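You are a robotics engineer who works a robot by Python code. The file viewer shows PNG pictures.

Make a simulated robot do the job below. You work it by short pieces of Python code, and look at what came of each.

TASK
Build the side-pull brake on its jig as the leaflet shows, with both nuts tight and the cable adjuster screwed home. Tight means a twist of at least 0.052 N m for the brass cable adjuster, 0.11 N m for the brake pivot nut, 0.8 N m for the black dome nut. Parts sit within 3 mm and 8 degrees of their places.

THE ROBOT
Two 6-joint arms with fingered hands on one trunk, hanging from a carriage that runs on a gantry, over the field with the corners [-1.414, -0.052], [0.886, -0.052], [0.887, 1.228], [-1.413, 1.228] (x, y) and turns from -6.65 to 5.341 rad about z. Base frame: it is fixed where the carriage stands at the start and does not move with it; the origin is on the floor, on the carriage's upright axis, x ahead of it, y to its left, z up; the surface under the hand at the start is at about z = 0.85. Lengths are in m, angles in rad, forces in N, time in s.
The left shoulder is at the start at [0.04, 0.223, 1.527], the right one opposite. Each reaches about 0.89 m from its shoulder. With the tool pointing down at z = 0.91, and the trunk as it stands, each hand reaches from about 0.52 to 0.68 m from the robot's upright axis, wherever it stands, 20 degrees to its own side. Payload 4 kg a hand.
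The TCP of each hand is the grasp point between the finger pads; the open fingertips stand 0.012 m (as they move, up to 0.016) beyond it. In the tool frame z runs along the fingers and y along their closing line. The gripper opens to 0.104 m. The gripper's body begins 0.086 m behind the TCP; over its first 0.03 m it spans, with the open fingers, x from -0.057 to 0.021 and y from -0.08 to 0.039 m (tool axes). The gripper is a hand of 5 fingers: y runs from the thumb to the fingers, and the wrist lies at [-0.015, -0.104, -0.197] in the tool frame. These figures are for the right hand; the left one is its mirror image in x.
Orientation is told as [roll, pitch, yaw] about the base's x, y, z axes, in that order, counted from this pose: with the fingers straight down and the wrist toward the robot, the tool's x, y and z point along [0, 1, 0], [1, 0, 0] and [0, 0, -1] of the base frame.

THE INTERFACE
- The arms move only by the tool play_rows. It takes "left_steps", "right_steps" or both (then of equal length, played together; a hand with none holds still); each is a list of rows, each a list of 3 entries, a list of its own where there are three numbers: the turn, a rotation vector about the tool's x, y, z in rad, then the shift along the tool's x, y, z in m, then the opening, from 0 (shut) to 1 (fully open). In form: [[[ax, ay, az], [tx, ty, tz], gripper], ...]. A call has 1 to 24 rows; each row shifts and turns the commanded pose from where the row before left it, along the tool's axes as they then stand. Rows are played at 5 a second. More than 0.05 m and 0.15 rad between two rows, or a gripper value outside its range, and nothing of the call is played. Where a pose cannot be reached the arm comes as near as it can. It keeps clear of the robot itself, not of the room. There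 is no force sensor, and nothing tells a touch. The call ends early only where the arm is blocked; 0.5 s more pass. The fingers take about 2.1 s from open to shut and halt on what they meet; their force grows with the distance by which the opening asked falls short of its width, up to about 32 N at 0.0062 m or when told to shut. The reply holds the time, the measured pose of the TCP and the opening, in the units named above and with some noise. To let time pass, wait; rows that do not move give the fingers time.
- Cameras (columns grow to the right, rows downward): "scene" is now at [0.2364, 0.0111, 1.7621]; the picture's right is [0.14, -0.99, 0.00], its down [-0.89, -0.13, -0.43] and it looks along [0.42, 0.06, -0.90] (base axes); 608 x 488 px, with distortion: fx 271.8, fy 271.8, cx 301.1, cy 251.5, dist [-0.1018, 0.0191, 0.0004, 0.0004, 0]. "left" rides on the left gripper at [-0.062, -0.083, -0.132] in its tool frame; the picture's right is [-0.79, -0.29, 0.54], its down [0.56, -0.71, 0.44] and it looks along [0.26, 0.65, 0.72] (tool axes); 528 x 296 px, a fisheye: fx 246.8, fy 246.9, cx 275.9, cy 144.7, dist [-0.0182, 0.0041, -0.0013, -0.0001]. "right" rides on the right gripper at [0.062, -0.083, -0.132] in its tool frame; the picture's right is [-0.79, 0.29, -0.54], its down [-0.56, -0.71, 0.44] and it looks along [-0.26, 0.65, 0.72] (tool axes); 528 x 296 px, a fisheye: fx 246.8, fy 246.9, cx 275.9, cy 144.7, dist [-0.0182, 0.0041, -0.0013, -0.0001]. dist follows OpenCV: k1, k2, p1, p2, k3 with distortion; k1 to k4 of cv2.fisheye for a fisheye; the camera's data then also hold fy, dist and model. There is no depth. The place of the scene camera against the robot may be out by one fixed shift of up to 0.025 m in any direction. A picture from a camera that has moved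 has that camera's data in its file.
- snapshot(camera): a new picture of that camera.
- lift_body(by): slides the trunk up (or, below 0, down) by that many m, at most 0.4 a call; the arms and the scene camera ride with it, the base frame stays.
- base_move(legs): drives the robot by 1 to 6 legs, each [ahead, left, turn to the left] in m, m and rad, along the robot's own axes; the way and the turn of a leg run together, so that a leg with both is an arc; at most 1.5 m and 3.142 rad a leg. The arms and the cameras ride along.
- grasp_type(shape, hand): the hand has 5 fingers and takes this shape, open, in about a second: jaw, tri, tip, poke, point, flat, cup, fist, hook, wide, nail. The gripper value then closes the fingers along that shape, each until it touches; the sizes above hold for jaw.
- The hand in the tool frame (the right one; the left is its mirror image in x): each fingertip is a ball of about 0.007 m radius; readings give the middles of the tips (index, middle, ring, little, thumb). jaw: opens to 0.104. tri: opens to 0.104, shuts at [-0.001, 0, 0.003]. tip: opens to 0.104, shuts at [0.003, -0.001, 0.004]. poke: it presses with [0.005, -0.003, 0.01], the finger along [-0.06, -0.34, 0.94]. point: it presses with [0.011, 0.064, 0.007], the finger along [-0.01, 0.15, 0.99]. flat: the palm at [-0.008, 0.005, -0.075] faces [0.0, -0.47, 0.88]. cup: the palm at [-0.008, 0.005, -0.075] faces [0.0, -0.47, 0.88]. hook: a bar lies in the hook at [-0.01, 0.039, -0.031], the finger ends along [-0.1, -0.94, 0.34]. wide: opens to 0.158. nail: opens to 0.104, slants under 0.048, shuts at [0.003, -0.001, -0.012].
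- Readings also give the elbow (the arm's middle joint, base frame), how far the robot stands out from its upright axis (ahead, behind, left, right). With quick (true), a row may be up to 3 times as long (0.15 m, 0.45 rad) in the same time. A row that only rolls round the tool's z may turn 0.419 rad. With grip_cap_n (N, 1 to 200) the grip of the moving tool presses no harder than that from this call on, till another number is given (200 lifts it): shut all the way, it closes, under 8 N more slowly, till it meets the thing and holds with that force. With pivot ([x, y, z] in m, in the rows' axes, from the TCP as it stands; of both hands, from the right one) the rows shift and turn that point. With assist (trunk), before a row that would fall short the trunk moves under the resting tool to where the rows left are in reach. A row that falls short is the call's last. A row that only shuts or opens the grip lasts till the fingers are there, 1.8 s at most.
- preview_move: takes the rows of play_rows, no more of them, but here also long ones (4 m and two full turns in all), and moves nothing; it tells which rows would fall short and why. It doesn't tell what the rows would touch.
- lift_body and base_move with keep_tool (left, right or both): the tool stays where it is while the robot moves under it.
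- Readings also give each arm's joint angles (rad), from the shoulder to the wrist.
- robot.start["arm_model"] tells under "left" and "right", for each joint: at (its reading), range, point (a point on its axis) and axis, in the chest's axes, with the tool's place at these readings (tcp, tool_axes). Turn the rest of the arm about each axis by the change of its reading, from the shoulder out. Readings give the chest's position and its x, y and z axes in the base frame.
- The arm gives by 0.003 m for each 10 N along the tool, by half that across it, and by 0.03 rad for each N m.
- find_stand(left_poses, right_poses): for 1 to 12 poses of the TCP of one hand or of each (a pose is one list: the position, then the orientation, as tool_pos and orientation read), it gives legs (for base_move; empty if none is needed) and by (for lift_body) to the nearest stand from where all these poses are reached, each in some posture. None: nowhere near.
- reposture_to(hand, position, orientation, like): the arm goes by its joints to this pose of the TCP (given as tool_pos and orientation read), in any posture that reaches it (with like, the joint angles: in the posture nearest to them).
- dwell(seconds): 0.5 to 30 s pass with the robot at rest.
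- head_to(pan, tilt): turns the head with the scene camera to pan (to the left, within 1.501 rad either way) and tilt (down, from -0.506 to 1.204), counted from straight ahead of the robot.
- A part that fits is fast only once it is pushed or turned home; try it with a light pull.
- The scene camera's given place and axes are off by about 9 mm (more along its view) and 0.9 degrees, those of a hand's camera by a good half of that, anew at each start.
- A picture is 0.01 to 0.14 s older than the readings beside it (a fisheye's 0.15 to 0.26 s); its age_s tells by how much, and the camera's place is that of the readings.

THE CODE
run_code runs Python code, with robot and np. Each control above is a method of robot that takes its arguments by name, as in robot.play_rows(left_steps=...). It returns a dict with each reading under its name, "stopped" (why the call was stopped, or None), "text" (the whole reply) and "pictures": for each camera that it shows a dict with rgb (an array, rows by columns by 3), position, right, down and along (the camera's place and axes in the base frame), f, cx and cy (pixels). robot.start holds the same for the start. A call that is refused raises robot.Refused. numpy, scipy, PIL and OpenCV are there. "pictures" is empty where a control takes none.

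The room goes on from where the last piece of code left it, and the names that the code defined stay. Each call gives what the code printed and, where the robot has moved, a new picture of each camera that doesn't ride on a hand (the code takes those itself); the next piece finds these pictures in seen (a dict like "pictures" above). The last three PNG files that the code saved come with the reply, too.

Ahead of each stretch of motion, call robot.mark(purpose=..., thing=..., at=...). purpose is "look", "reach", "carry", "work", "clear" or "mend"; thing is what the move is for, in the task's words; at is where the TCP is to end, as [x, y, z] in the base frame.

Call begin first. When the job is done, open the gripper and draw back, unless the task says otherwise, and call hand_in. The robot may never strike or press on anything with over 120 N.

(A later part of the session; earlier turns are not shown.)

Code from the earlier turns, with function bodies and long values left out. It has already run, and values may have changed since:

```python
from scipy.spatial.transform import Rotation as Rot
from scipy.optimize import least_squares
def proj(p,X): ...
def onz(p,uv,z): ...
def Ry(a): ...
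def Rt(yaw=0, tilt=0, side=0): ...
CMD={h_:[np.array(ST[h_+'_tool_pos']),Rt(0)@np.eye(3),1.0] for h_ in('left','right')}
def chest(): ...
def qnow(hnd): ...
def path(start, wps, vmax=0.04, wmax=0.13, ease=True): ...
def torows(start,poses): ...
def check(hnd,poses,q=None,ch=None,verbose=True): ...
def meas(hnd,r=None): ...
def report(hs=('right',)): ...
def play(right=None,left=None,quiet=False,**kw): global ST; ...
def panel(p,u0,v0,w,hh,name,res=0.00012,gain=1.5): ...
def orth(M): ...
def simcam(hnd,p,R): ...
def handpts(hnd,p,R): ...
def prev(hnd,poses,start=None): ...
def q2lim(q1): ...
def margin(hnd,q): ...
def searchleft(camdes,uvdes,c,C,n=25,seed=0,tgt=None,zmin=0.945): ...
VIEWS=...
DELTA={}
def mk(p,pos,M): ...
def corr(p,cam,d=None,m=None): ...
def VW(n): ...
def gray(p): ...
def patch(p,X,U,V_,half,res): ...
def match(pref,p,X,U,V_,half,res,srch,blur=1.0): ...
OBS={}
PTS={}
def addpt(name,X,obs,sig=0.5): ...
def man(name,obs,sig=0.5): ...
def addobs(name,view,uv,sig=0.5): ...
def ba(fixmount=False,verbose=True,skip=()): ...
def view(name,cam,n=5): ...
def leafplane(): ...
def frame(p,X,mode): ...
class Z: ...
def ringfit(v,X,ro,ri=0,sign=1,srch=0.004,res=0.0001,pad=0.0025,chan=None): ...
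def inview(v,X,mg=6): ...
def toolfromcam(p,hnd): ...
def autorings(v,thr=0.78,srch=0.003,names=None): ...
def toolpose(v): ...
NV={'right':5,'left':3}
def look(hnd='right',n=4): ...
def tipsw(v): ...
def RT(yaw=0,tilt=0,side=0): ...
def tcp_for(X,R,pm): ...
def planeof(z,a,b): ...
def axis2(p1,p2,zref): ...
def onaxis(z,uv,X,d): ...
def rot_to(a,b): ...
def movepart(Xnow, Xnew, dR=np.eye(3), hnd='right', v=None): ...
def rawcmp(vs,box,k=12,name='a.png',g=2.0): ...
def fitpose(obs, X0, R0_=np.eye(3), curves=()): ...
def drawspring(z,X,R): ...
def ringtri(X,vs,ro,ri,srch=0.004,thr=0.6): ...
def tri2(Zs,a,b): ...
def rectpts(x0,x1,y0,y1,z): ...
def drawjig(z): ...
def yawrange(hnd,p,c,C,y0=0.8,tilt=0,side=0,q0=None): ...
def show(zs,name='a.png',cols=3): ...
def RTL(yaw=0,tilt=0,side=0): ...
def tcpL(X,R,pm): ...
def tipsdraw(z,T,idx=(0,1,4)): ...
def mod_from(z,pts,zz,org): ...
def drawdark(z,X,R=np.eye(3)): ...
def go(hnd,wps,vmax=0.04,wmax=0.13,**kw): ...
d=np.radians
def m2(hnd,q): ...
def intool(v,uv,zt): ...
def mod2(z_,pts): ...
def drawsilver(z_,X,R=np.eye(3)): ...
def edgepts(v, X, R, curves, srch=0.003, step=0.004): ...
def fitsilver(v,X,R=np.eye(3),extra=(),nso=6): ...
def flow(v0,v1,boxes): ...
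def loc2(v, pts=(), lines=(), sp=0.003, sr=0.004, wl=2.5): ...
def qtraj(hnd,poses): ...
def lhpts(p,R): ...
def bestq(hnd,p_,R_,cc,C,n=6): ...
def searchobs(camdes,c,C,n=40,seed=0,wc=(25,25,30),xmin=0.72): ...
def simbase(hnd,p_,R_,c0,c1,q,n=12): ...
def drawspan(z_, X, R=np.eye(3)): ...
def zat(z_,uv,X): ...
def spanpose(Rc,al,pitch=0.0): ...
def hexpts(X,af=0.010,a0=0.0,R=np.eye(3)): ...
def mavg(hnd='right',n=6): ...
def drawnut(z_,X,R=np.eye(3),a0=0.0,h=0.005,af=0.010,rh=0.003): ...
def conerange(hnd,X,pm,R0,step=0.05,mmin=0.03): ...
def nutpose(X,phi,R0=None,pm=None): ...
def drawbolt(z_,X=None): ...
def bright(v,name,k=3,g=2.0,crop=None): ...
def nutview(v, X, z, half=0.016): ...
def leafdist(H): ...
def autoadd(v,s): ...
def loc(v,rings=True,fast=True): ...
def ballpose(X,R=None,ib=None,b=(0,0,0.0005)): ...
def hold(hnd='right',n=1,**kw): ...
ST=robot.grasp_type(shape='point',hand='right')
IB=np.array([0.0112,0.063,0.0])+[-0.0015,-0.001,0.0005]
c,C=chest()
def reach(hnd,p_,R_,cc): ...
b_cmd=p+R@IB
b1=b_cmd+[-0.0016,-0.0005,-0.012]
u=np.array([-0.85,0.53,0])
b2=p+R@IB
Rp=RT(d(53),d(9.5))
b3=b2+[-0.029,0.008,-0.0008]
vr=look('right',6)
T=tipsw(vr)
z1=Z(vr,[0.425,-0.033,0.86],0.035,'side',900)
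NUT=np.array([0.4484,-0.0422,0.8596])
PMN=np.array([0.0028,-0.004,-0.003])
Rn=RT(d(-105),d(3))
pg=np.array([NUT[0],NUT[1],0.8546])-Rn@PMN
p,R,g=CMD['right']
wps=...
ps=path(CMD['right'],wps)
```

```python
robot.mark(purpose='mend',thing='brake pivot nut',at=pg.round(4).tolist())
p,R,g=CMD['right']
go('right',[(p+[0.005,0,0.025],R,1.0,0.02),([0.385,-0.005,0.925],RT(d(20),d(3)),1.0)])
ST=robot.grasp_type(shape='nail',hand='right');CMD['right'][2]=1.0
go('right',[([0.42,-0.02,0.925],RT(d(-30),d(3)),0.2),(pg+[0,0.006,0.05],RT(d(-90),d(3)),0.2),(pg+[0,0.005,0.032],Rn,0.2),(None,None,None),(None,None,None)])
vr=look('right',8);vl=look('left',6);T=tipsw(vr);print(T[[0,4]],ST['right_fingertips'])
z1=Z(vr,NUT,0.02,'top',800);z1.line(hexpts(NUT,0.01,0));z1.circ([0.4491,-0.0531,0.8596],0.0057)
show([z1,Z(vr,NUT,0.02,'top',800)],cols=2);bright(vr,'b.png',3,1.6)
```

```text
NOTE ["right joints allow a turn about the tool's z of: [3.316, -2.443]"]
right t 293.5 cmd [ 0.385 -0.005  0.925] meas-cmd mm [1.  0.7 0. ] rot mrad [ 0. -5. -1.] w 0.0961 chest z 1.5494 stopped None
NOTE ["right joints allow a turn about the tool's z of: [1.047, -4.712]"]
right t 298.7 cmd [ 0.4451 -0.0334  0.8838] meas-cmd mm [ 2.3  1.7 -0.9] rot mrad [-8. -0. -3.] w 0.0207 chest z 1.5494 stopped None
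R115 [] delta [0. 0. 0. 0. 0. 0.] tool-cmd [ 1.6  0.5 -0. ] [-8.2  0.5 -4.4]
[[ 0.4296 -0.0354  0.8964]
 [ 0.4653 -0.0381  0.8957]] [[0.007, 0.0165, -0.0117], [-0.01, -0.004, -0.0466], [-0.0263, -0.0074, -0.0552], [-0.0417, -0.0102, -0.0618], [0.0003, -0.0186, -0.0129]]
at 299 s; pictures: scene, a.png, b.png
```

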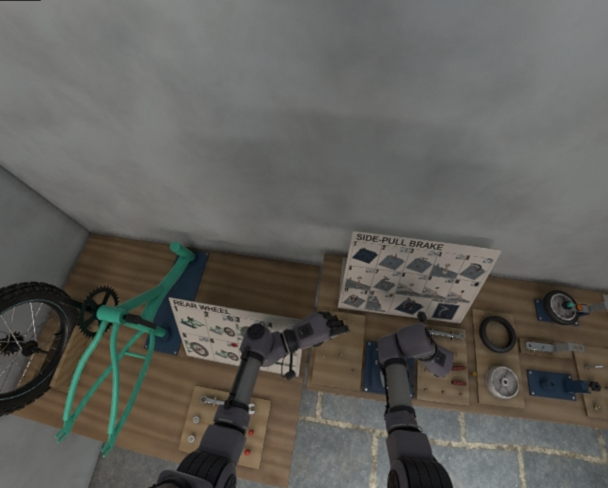

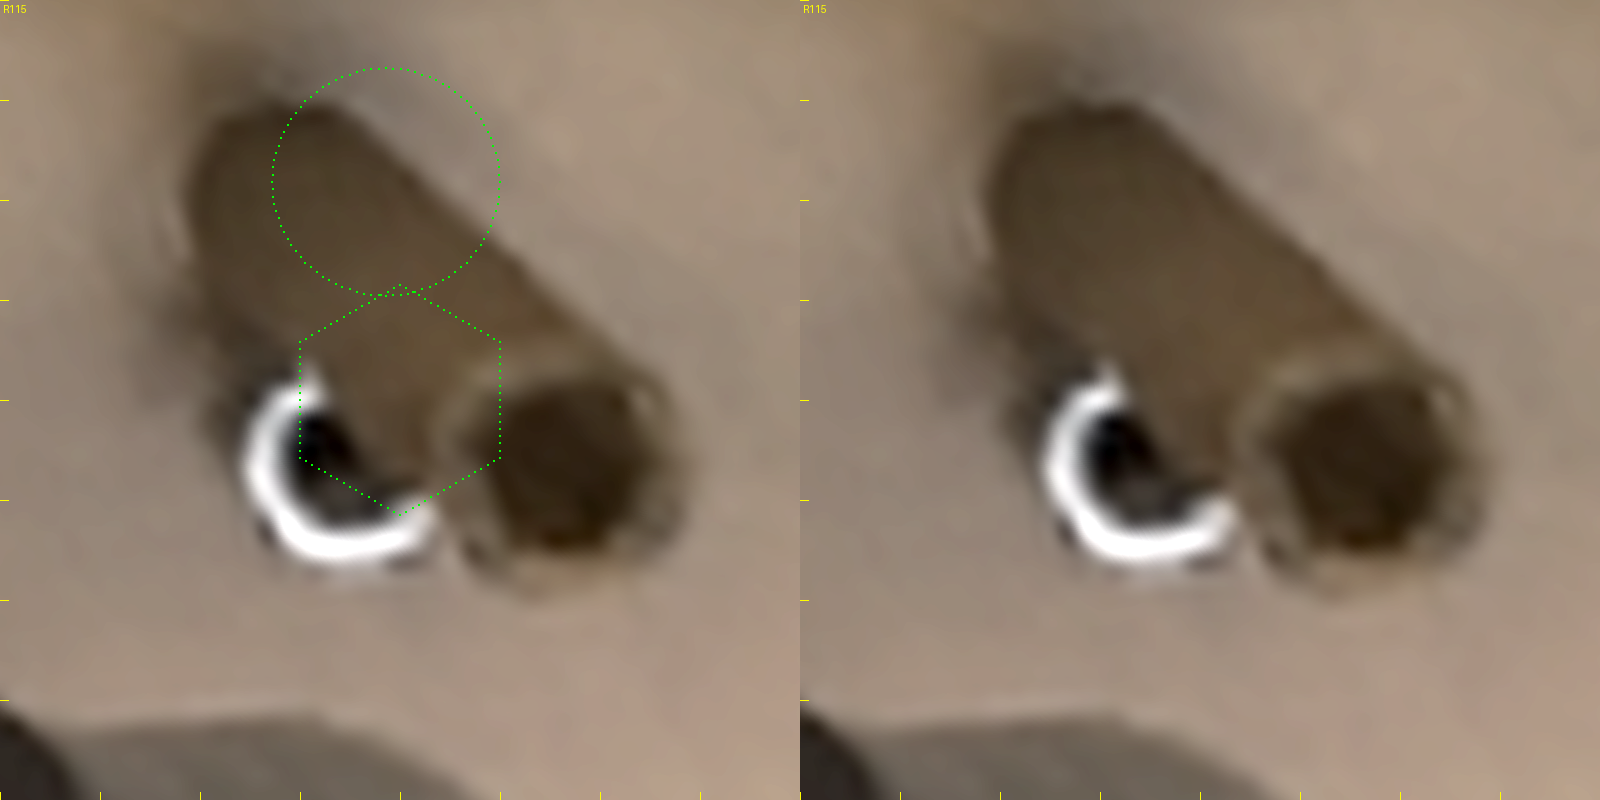

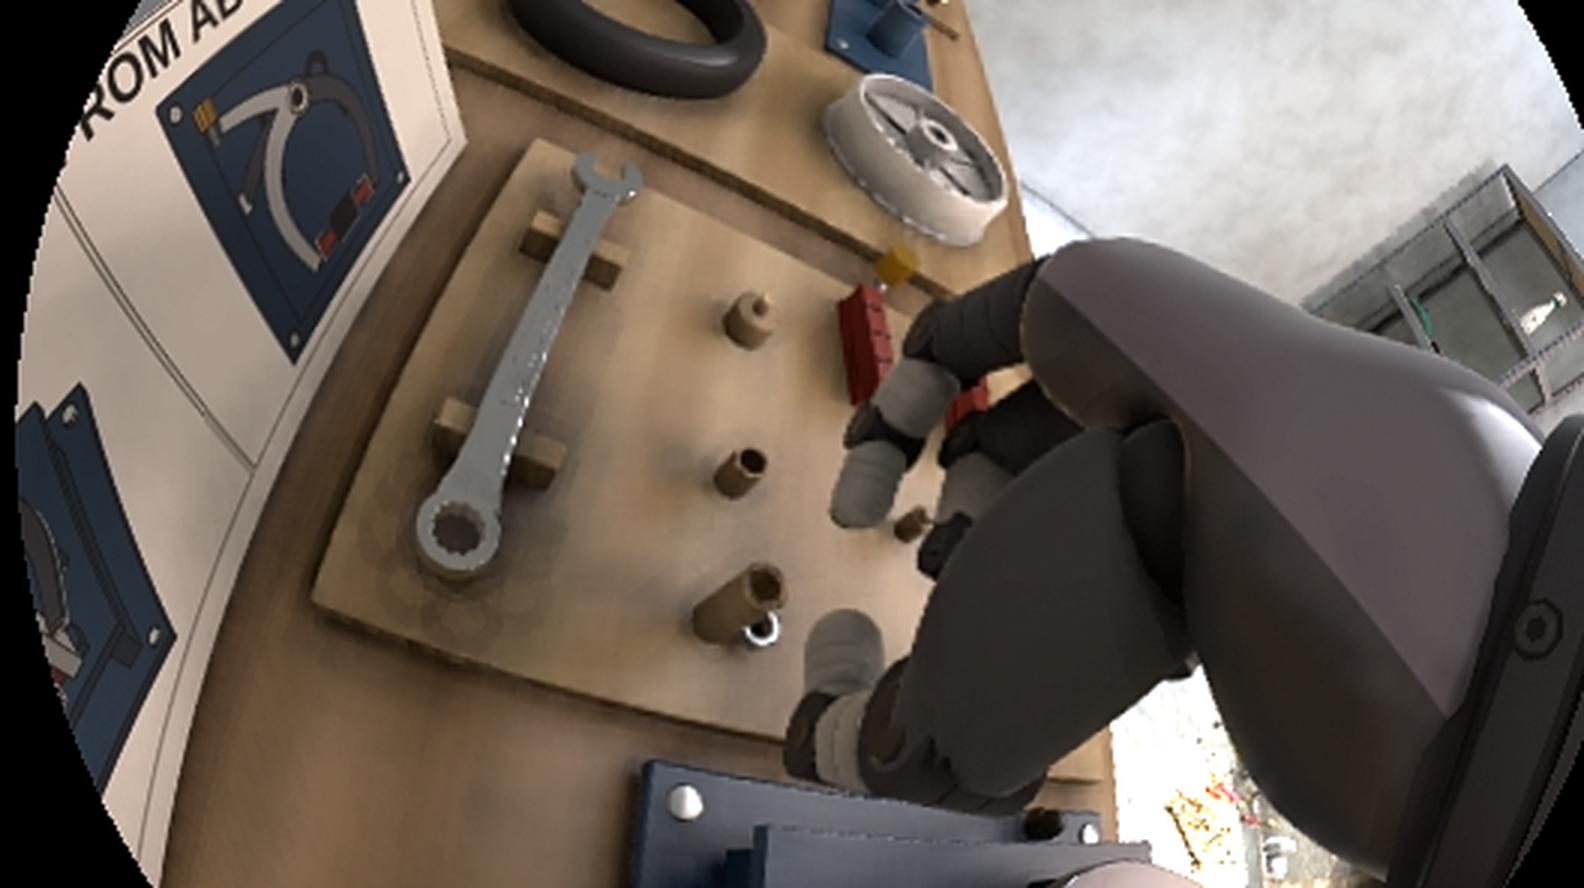

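```python
print(autorings(vr,0.55,0.007))
TUBE=np.array([0.4491,-0.0531,0.883])
uvt=z1.uv(562,470);uvn=z1.uv(350,462)
loc2(vr,[(TUBE,uvt,0.5)],sp=0.003,sr=0.003)
NUT=onz(VW(vr),uvn,0.8596);print(NUT)
T=tipsw(vr);print(T[[0,4]])
z1=Z(vr,NUT,0.02,'top',650);z1.line(hexpts(NUT,0.01,d(28)));z1.circ([0.4491,-0.0531,0.8546],0.0055);z1.circ(TUBE,0.0055)
z2=Z(vr,[0.41,-0.052,0.862],0.015,'side',650);z2.circ([0.41,-0.052,0.8546],0.004);z2.circ([0.41,-0.052,0.868],0.004)
z3=Z(vr,PTS['scr_br'],0.015,'top',650).circ(PTS['scr_br'],0.004)
show([z1,z2,z3])
```

```text
['scr_br', 'scr_fr']
R115 res {'scr_br': [0.2, -0.0], 'scr_fr': [-0.0, 0.1]} [[-0.7, -0.3]] lf rms None
delta [-0.  -0.1  0.3 -3.4 -1.8 -0.9] tool-cmd [-1.7 -1.3 -0.9] [-8.2  0.4 -4.1]
[ 0.4479 -0.0414  0.8596]
[[ 0.4262 -0.0372  0.8955]
 [ 0.4619 -0.0399  0.8948]]
at 299 s; pictures: a.png
```

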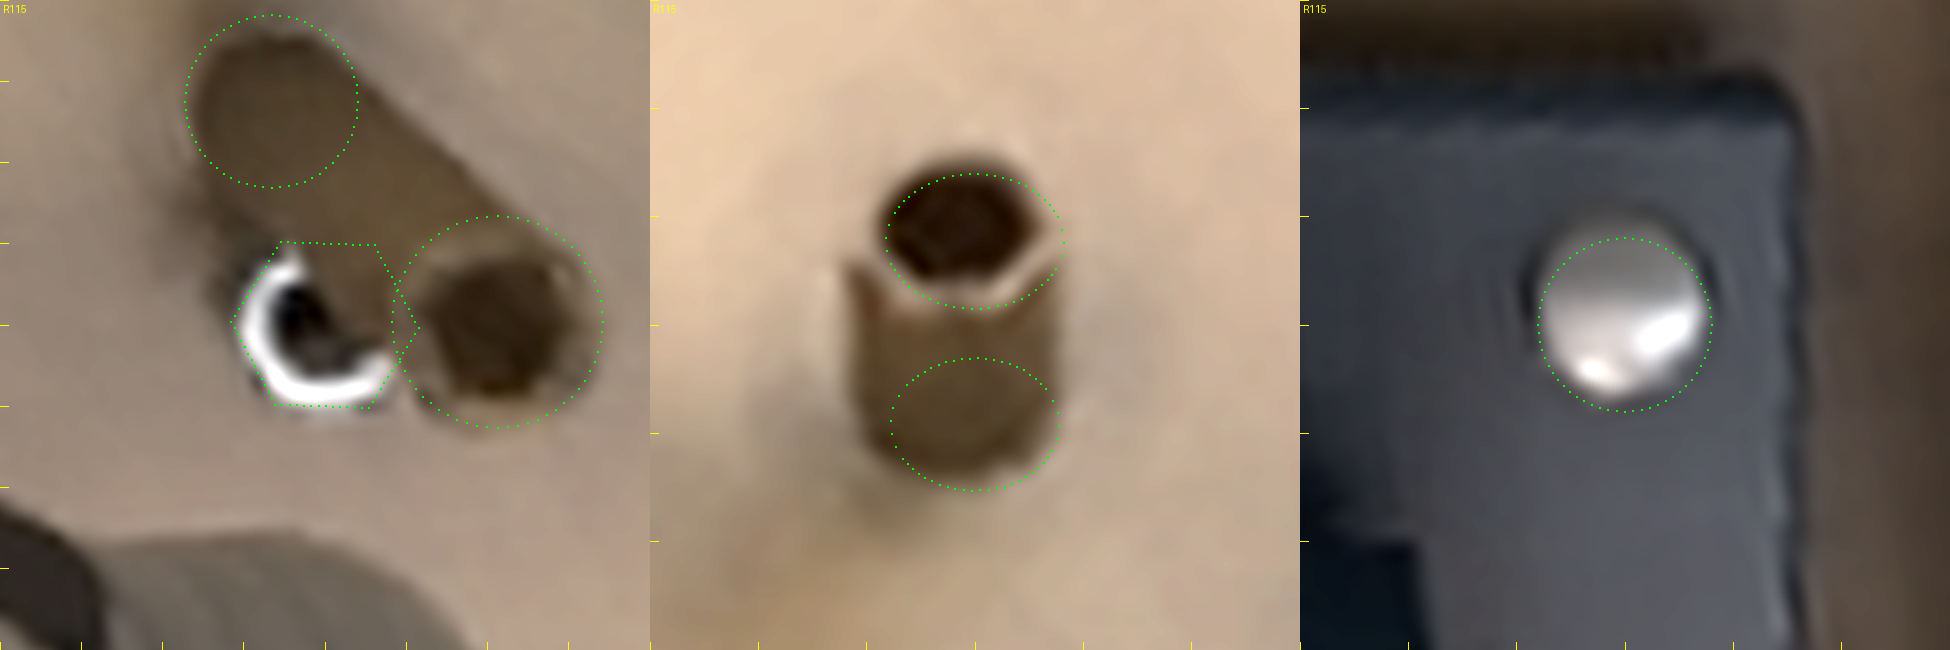

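```python
p,R,g=CMD['right']
p1=p+[0.0007,-0.0021,-0.031]
go('right',[(p1+[0,0.001,0.006],R,g,0.008),(p1,R,g,0.003),(None,None,None)])
print(mavg(n=1))
go('right',[(p1-[0,0,0.0015],R,g,0.003),(None,None,None)])
print(mavg(n=1))
def look2(hnd='right',n=8,d0=None,pts=()):
    NV[hnd]+=1;v=hnd[0].upper()+str(NV[hnd]);view(v,hnd,n);DELTA[v]=np.zeros(6) if d0 is None else DELTA[d0].copy()
    rg=autorings(v,0.65,0.004);cam,p=VIEWS[v];D0=DELTA[v].copy()
    ks=[k for k in PTS if v in OBS[k]];X=np.array([PTS[k] for k in ks]).reshape(-1,3);uv=np.array([OBS[k][v][0] for k in ks]).reshape(-1,2)
    def f(d_):
        e=(proj(corr(p,cam,d_),X).reshape(-1,2)-uv)/0.4 if len(ks) else np.zeros((0,2))
        return np.r_[e.ravel(),(d_-D0)/np.array([.0015]*3+[.001]*3)]
    DELTA[v]=least_squares(f,D0,x_scale=1e-3).x;pp,RR=toolpose(v)
    print(v,rg,'delta',(DELTA[v]*1000).round(1),'tool-cmd',((pp-p['cmd'][0])*1000).round(1),(Rot.from_matrix(RR@p['cmd'][1].T).as_rotvec()*1000).round(1));return v
vr=look2(d0='R115');T=tipsw(vr);print(T[[0,4]],ST['right_fingertips'])
def pinchview(v,X,a0,half=0.02,size=800):
    T=tipsw(v);z_=Z(v,X,half,'top',size);z_.line(hexpts(X,0.01,a0));z_.line(np.array([[T[0][0],T[0][1],X[2]],[T[4][0],T[4][1],X[2]]]),(255,0,0));return z_
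z1=pinchview(vr,NUT,d(28));z1.circ(TUBE,0.0055)
show([z1,Z(vr,NUT,0.02,'top',800)],cols=2)
```

```text
NOTE ["right joints allow a turn about the tool's z of: [1.047, -4.712]"]
right t 300.5 cmd [ 0.4458 -0.0355  0.8528] meas-cmd mm [ 1.3 -0.4  0.6] rot mrad [-7. -2. -3.] w 0.0208 chest z 1.5495 stopped None
(array([ 1.5438, -1.1887,  0.2209]), array([-8.6992, -0.9002, -3.3846]))
NOTE ["right joints allow a turn about the tool's z of: [1.047, -4.363]"]
right t 301.0 cmd [ 0.4458 -0.0355  0.8513] meas-cmd mm [ 1.  -0.4  1. ] rot mrad [-8. -4. -0.] w 0.0208 chest z 1.5495 stopped None
(array([ 0.9164, -1.1777,  0.809 ]), array([-9.456 , -3.0436, -2.1082]))
R116 ['scr_br', 'scr_fr'] delta [ 0.1 -0.1 -1.1 -3.5 -0.2 -0.4] tool-cmd [-2.5 -1.3  0.4] [-9.4 -3.1 -3.2]
[[ 0.4261 -0.0393  0.8643]
 [ 0.4614 -0.0414  0.8647]] [[0.007, 0.0165, -0.0117], [-0.01, -0.004, -0.0466], [-0.0263, -0.0074, -0.0552], [-0.0417, -0.0102, -0.0618], [-0.0001, -0.018, -0.0138]]
at 301 s; pictures: scene, a.png
```

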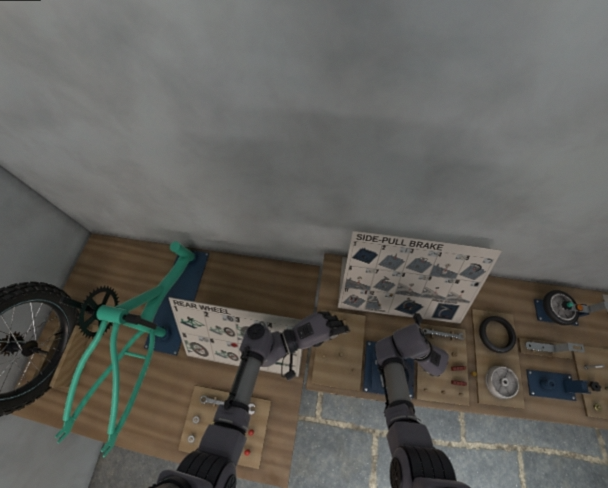

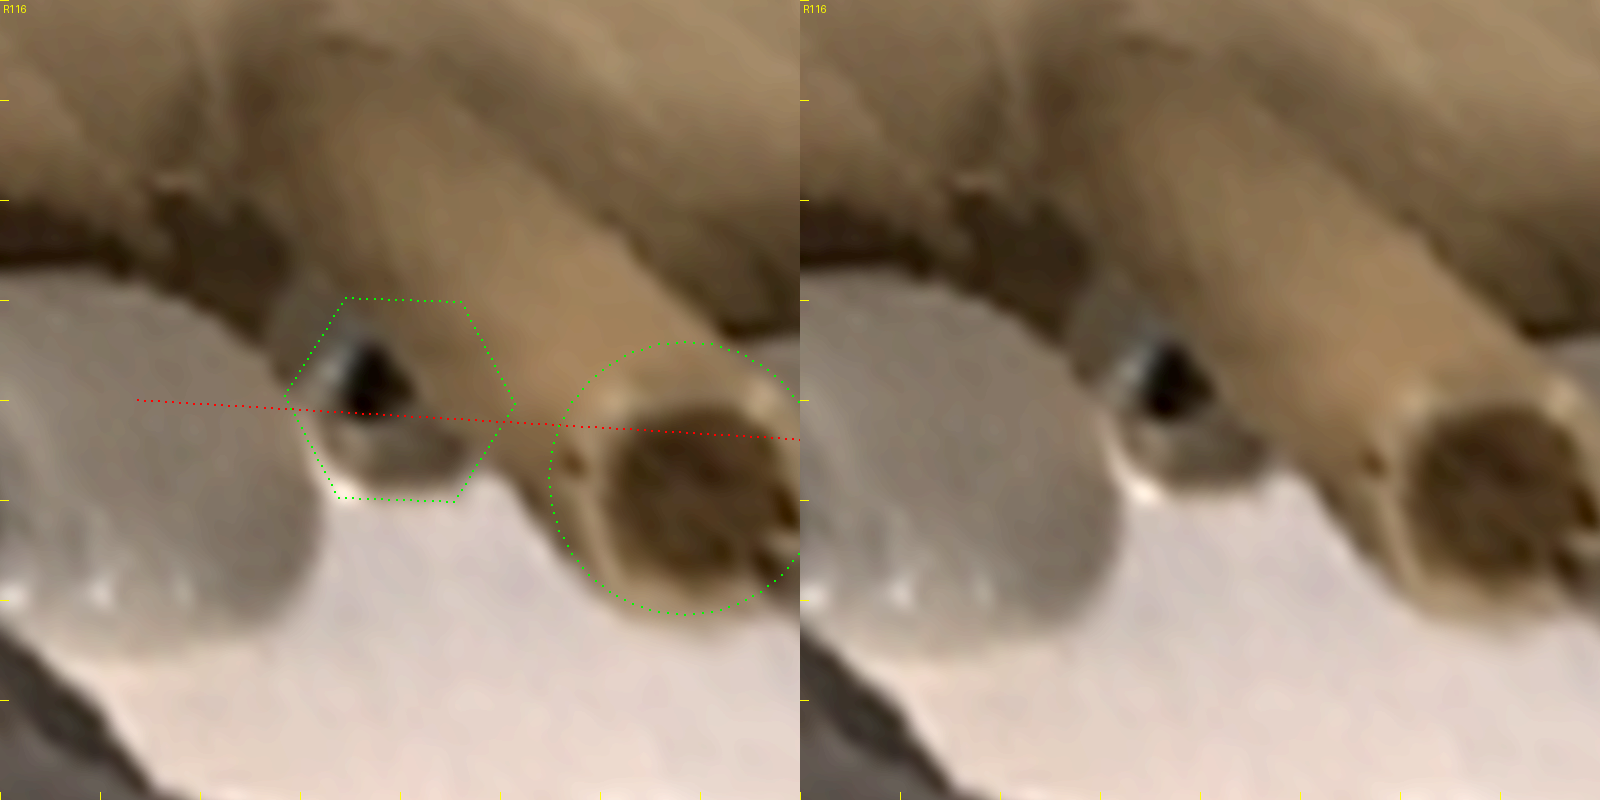

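```python
go('right',[(None,None,0.0),(None,None,0.0),(None,None,0.0)],grip_cap_n=4)
print(ST['right_fingertips'],mavg(n=1))
va=look2(d0=vr)
p,R,g=CMD['right']
go('right',[(p+[0,0.003,0.0005],R,g,0.003),(p+[-0.003,0.016,0.0005],R,g,0.004),(None,None,None),(None,None,None)])
print(ST['right_fingertips'],mavg(n=1))
vr=look2(d0=va)
X2=NUT+[-0.003,0.016,0]
show([pinchview(va,NUT,d(0)),pinchview(vr,X2,d(0)),Z(va,NUT,0.02,'top',800),Z(vr,X2,0.02,'top',800)],cols=2)
rawcmp(['R99','R101',vr],(255,177,290,212),18,'b.png',2.2)
```

```text
NOTE ["right joints allow a turn about the tool's z of: [1.047, -4.363]"]
right t 302.9 cmd [ 0.4458 -0.0355  0.8513] meas-cmd mm [ 1.2 -1.1  2.4] rot mrad [-10.  -3.  -2.] w 0.0061 chest z 1.5495 stopped None
[[0.006, 0.0072, -0.0116], [-0.01, -0.0024, -0.0543], [-0.0273, -0.0061, -0.0613], [-0.0422, -0.0096, -0.0663], [-0.0001, -0.0145, -0.0138]] (array([ 0.9162, -2.2937,  1.3298]), array([-11.2251,  -2.1599,  -2.277 ]))
R117 ['scr_br', 'scr_fr'] delta [-0.2 -0.2 -2.1 -3.1 -0.2 -0.7] tool-cmd [-2.  -2.3  0.6] [-11.5  -2.3  -4.3]
NOTE ["right joints allow a turn about the tool's z of: [1.047, -4.712]"]
right t 304.6 cmd [ 0.4428 -0.0195  0.8518] meas-cmd mm [ 2.2 -2.6  0.7] rot mrad [-12.   1.  -1.] w 0.0051 chest z 1.5495 stopped None
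[[0.0067, 0.0054, -0.0108], [-0.0092, -0.0038, -0.0548], [-0.0276, -0.0056, -0.0618], [-0.0421, -0.0087, -0.0673], [-0.0001, -0.0145, -0.0138]] (array([-0.1559, -3.556 ,  1.6999]), array([-10.3152,  -2.1967,  -2.5639]))
R118 ['scr_br', 'scr_fr'] delta [-0.8 -0.5 -2.7 -2.4 -0.2 -1.8] tool-cmd [-2.3 -3.7 -0.2] [-11.1  -2.6  -5.3]
at 305 s; pictures: scene, a.png, b.png
```

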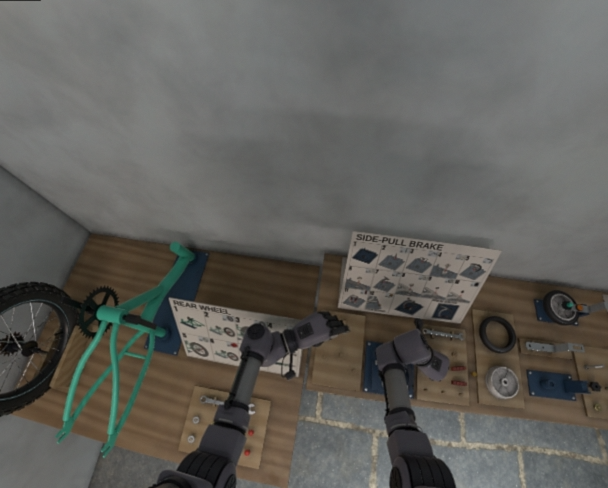

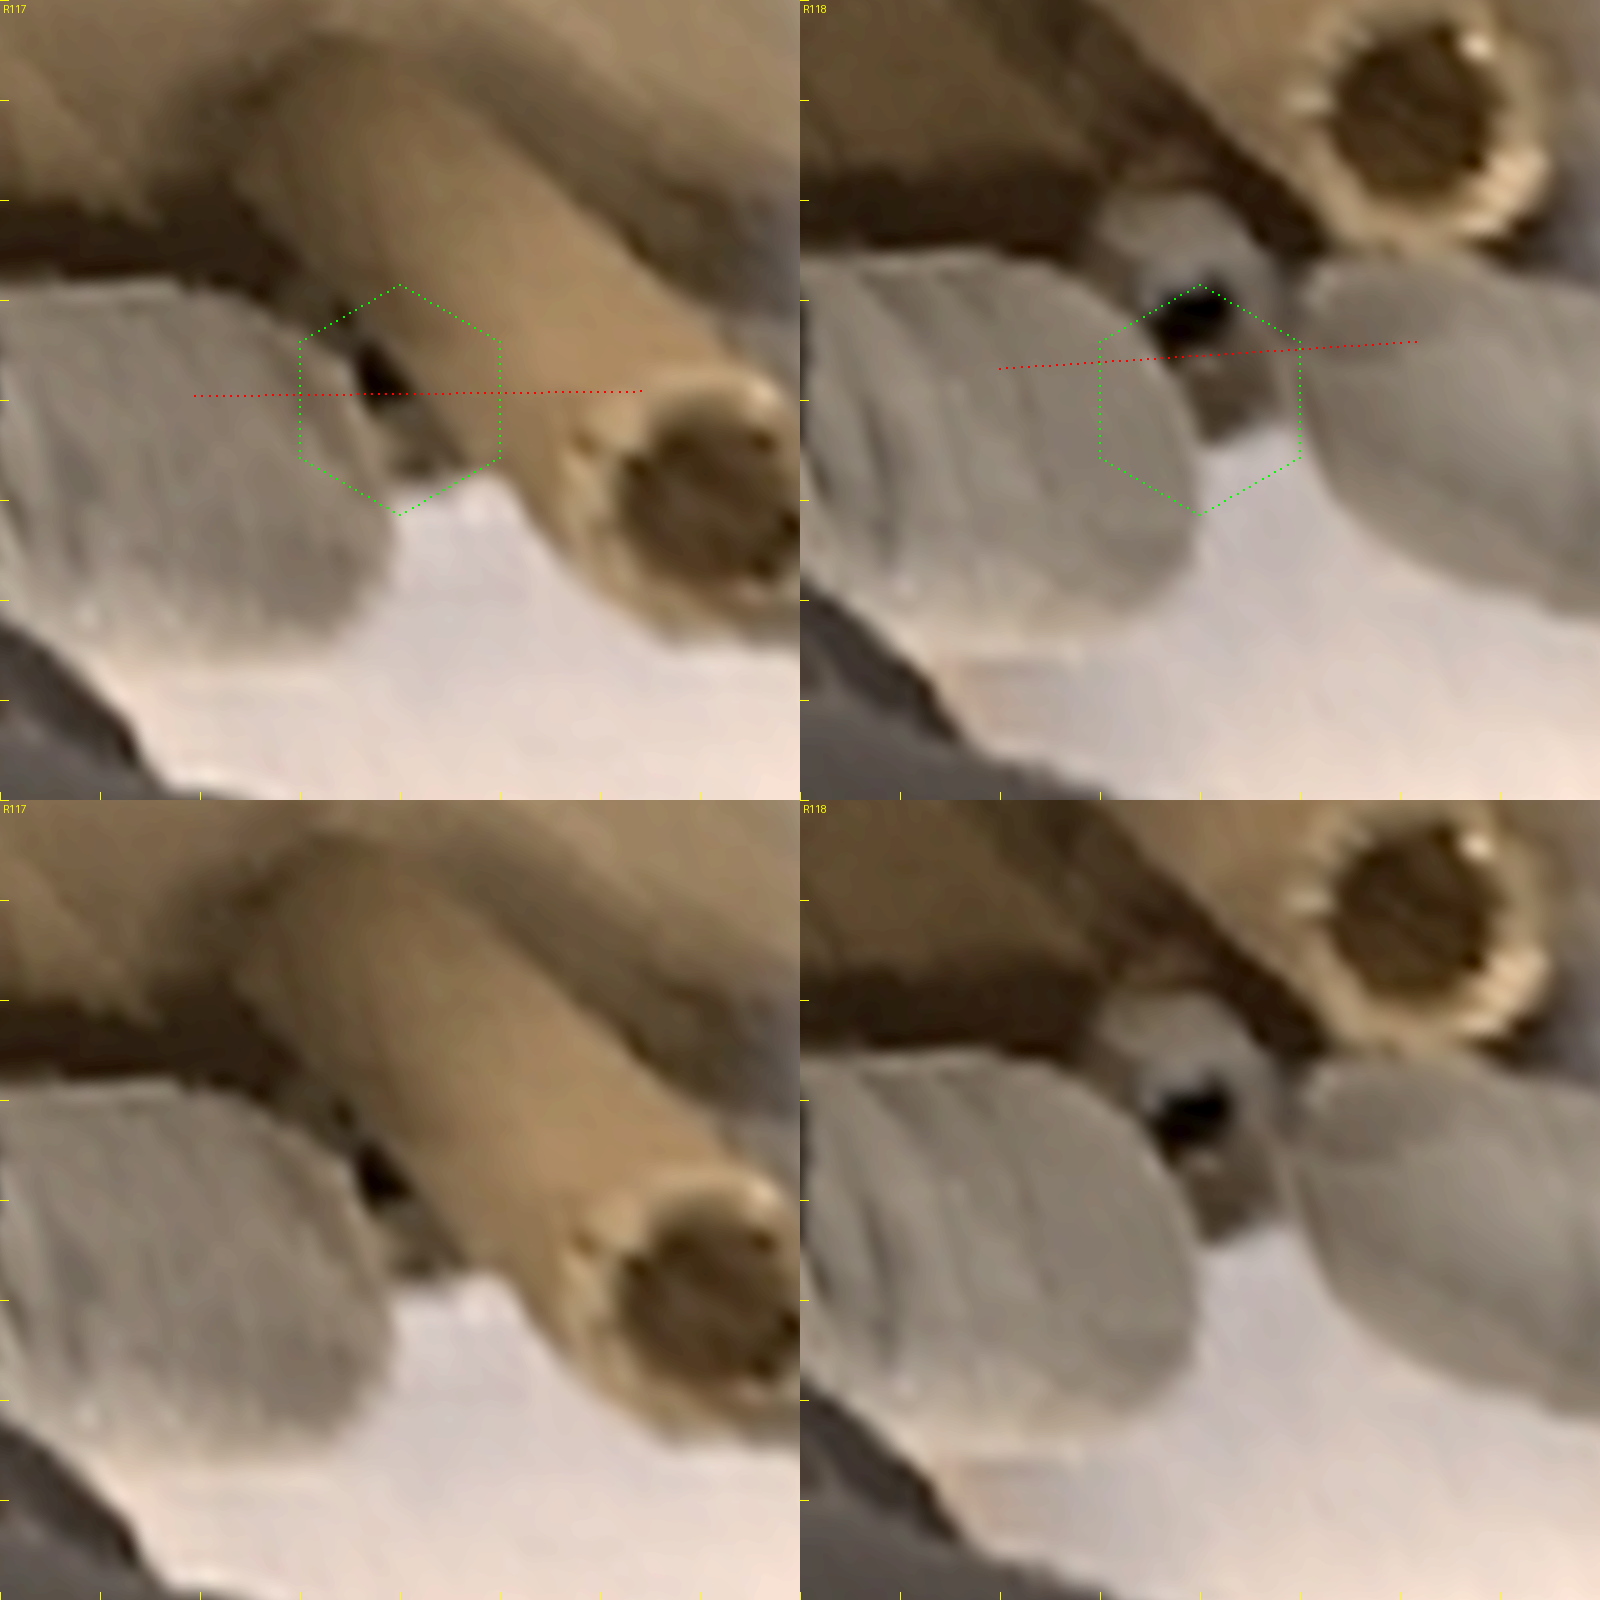

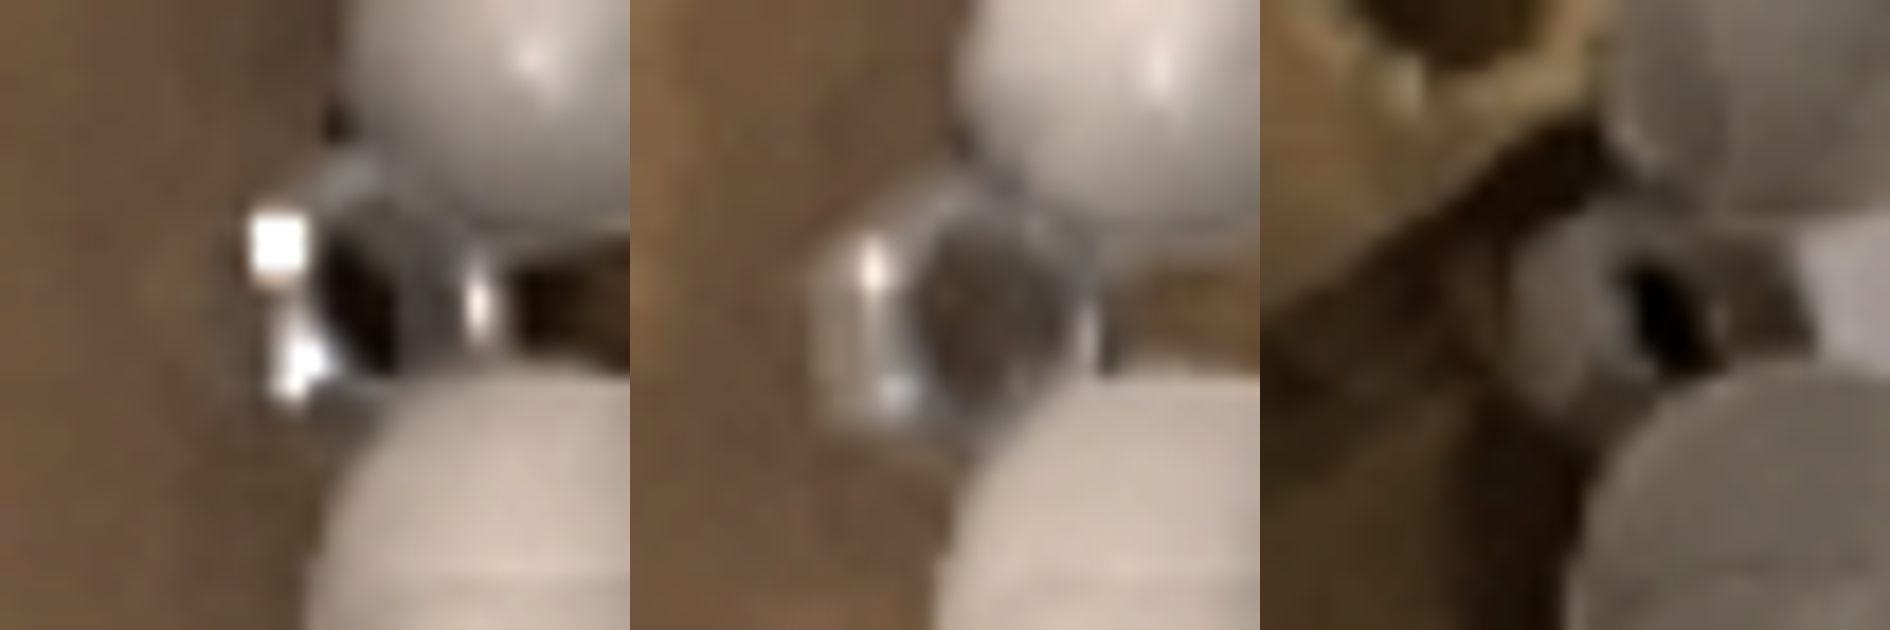

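```python
PEG=np.array([0.449,0.006,0.8676])
robot.mark(purpose='mend',thing='brake pivot nut',at=[0.446,0.011,0.862])
p,R,g=CMD['right'];v0=vr
go('right',[(p+[0,0,0.008],R,g,0.002),(None,None,None),(None,None,None)])
va=look2(d0='R116');print(ST['right_fingertips'])
rawcmp(['R101',v0,va],(255,177,290,212),18,'b.png',2.2)
pp,RR=toolpose(va);Xn=pp+RR@np.array([0.0028,-0.0045,-0.003])
show([Z(va,Xn,0.012,'side',650),drawnut(Z(va,Xn,0.012,'side',650),Xn,a0=d(-14),h=0.005)],cols=2)
```

```text
NOTE ["right joints allow a turn about the tool's z of: [1.047, -4.712]"]
right t 305.9 cmd [ 0.4428 -0.0195  0.8598] meas-cmd mm [1.5 0.7 0.2] rot mrad [-6. -1. -2.] w 0.0032 chest z 1.5494 stopped None
R119 ['scr_br', 'scr_fr'] delta [-0.4 -0.1 -1.4 -3.6  0.5 -1.5] tool-cmd [-1.9 -1.2 -1. ] [-7.2 -1.4 -4. ]
[[0.0067, 0.0054, -0.0108], [-0.0106, -0.0044, -0.054], [-0.0276, -0.0056, -0.0618], [-0.0418, -0.0085, -0.0669], [0.0004, -0.0134, -0.0123]]
at 306 s; pictures: scene, b.png, a.png
```

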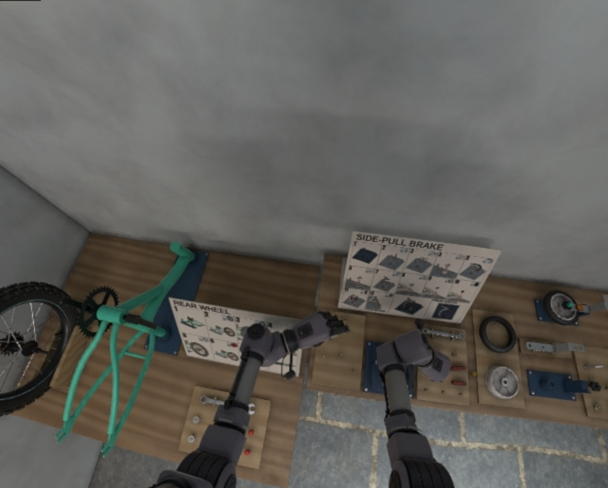

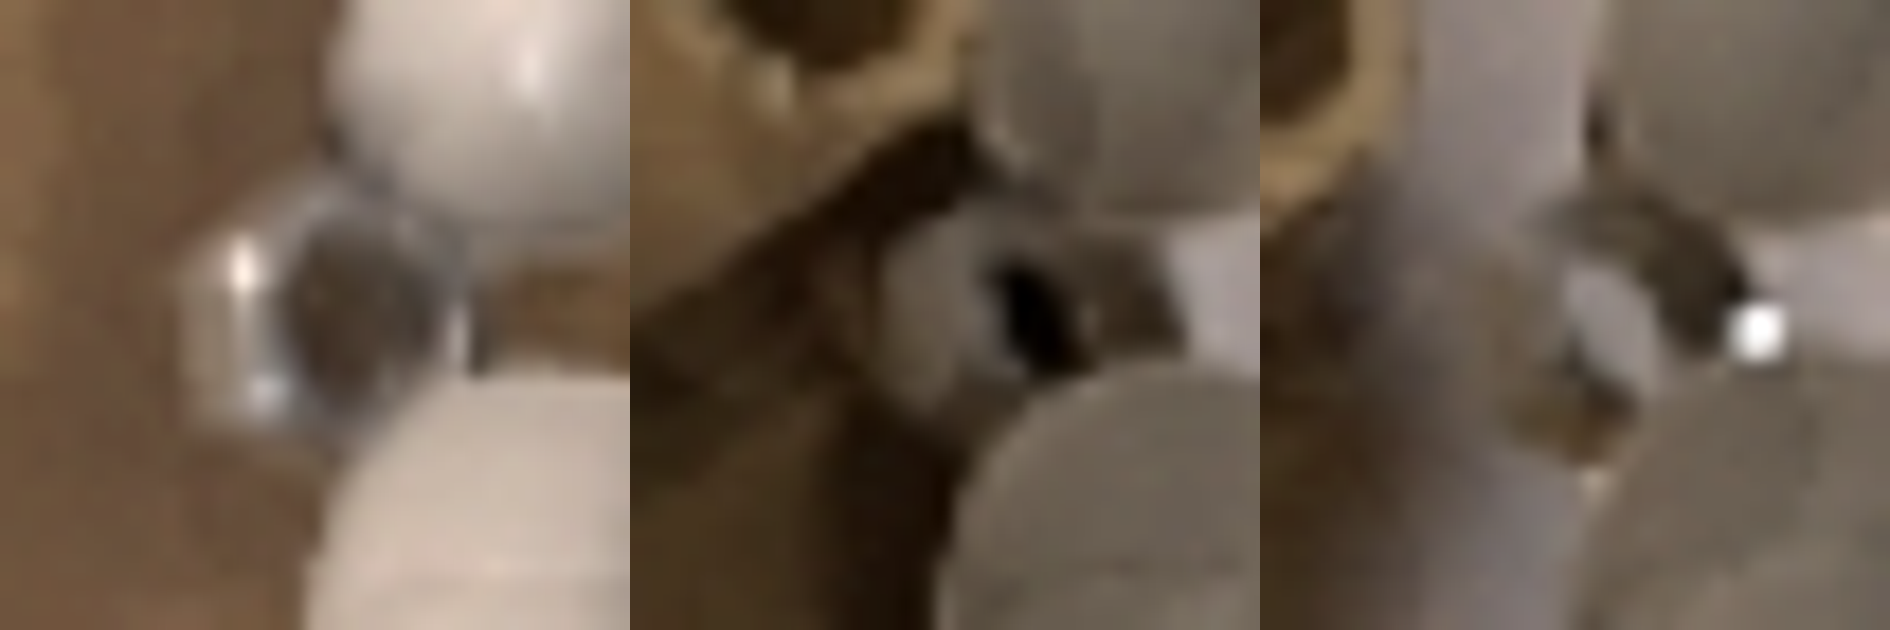

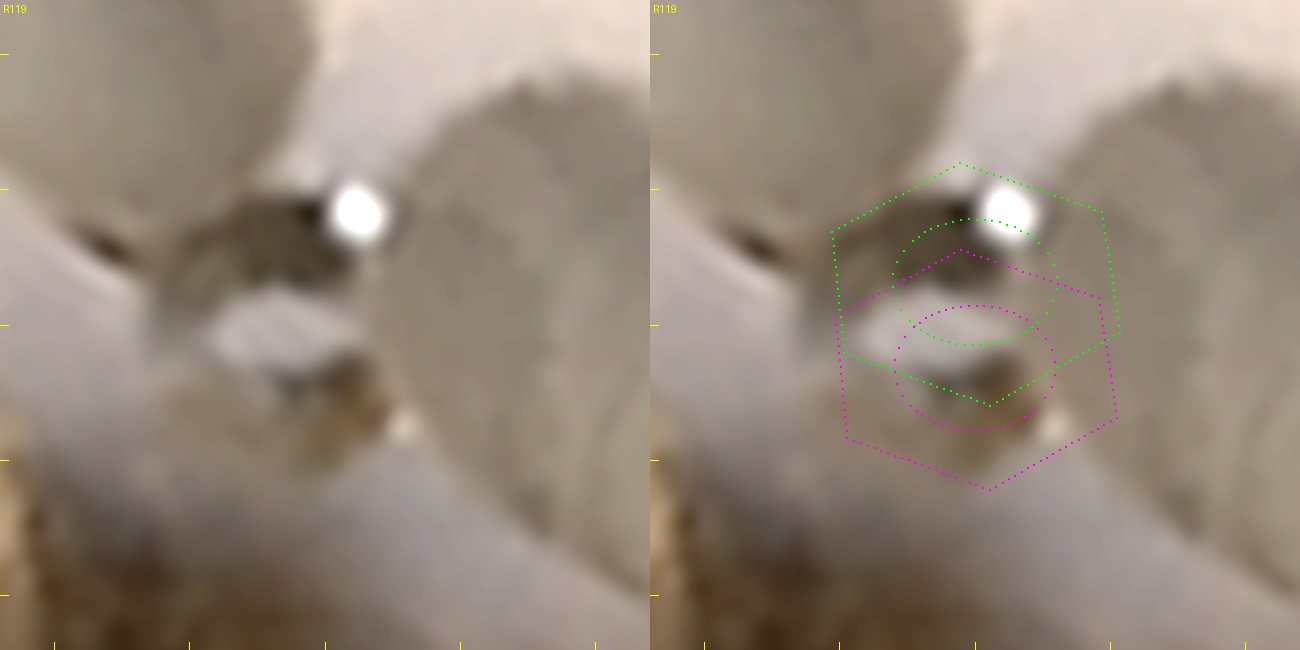

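```python
NutT=np.array([0.004,-0.0036,-0.003]);pp,RR=toolpose(va);Xn=pp+RR@NutT;print(Xn)
zp=Z('R109',PEG-[0,0,0.006],0.012,'side',650).circ(PEG,0.0024).circ(PEG-[0,0,0.013],0.0038)
p,R,g=CMD['right'];dl=PEG+[0,0,0.0025+0.002]-Xn;print(dl)
go('right',[(p+[dl[0]*0.4,dl[1]*0.45,dl[2]+0.001],R,g,0.004),(p+dl+[0,0,0.001],R,g,0.004),(p+dl,R,g,0.004),(None,None,None)])
vr=look2(d0=va);print(ST['right_fingertips'])
rawcmp([va,vr],(255,177,290,212),18,'b.png',2.2)
pp,RR=toolpose(vr);Xn=pp+RR@NutT;print(Xn)
show([Z(vr,PEG,0.015,'side',650),drawnut(Z(vr,PEG,0.015,'side',650),Xn,a0=d(-14),h=0.005).circ(PEG,0.0024,col=(0,255,255)).circ(PEG-[0,0,0.013],0.0038,col=(0,255,255)),zp],cols=3)
```

```text
[ 0.4435 -0.0256  0.8616]
[0.0055 0.0316 0.0105]
NOTE ["right joints allow a turn about the tool's z of: [1.047, -4.712]"]
right t 308.4 cmd [0.4483 0.012  0.8703] meas-cmd mm [ 2.  -0.3  0.6] rot mrad [-6. -1. -2.] w 0.0031 chest z 1.5494 stopped None
R120 ['scr_br', 'scr_fr'] delta [-0.2 -0.1  0.  -3.6  0.7 -1.5] tool-cmd [-1.2 -0.6 -2. ] [-8.9 -1.8 -4.6]
[[0.0065, 0.0061, -0.011], [-0.0106, -0.0044, -0.054], [-0.0276, -0.0056, -0.0618], [-0.042, -0.0085, -0.068], [-0.0009, -0.0115, -0.0134]]
[0.4497 0.0067 0.8712]
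at 308 s; pictures: scene, b.png, a.png
```

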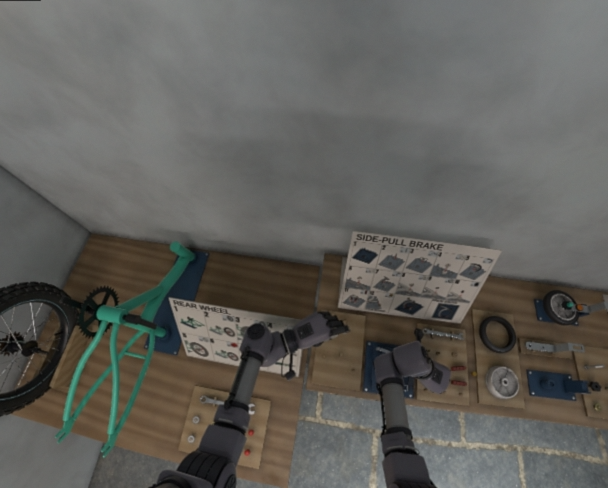

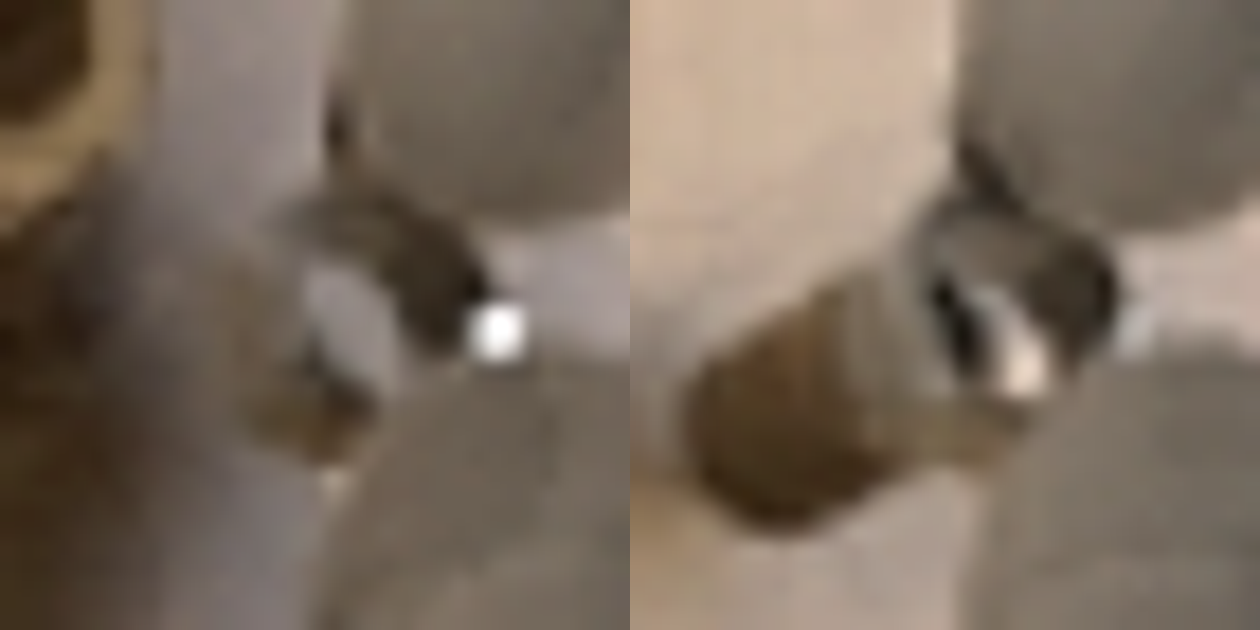

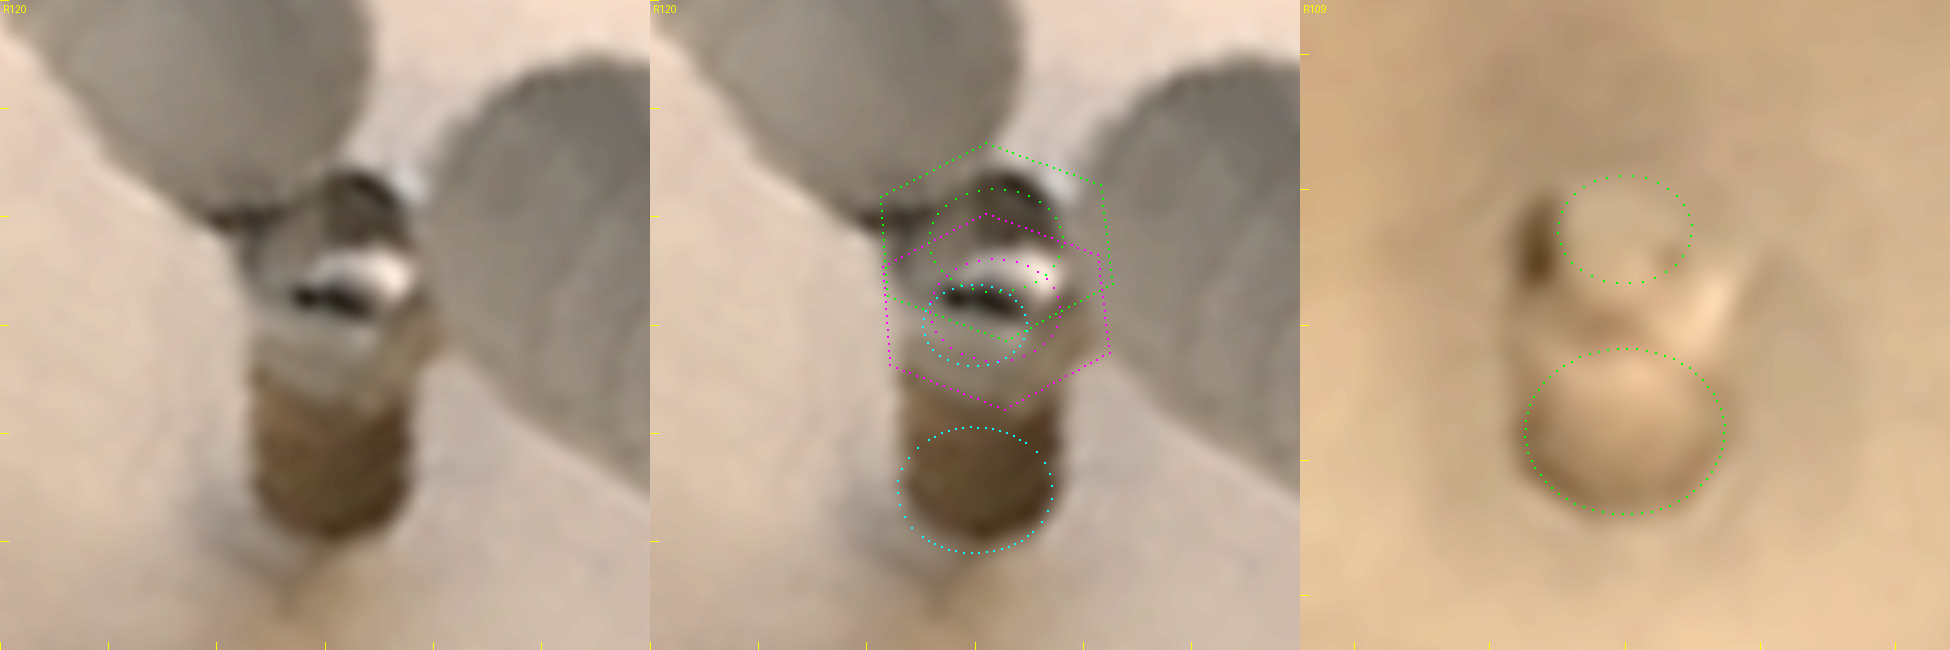

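```python
p,R,g=CMD['right'];va=vr
go('right',[(p+[-0.0003,-0.0003,-0.005],R,g,0.0015),(None,None,None)])
vr=look2(d0=va);print(ST['right_fingertips'])
rawcmp([va,vr],(255,177,290,212),18,'b.png',2.2)
pp,RR=toolpose(vr);Xn=pp+RR@NutT;print(Xn)
show([Z(vr,PEG,0.015,'side',650),drawnut(Z(vr,PEG,0.015,'side',650),Xn,a0=d(-14),h=0.005).circ(PEG,0.0024,col=(0,255,255)).circ(PEG-[0,0,0.013],0.0038,col=(0,255,255))],cols=2)
```

```text
NOTE ["right joints allow a turn about the tool's z of: [1.047, -4.712]"]
right t 309.5 cmd [0.448  0.0117 0.8653] meas-cmd mm [ 1.3 -0.2  1.1] rot mrad [-6. -1. -2.] w 0.0034 chest z 1.5495 stopped None
R121 ['scr_br', 'scr_fr'] delta [-0.7 -0.7 -1.7 -1.8  0.2 -2.1] tool-cmd [-1.5 -0.5 -0.7] [-9.6 -1.3 -5. ]
[[0.0065, 0.0061, -0.011], [-0.0106, -0.0044, -0.054], [-0.0276, -0.0056, -0.0618], [-0.042, -0.0085, -0.068], [-0.0009, -0.0115, -0.0134]]
[0.4491 0.0064 0.8674]
at 310 s; pictures: scene, b.png, a.png
```

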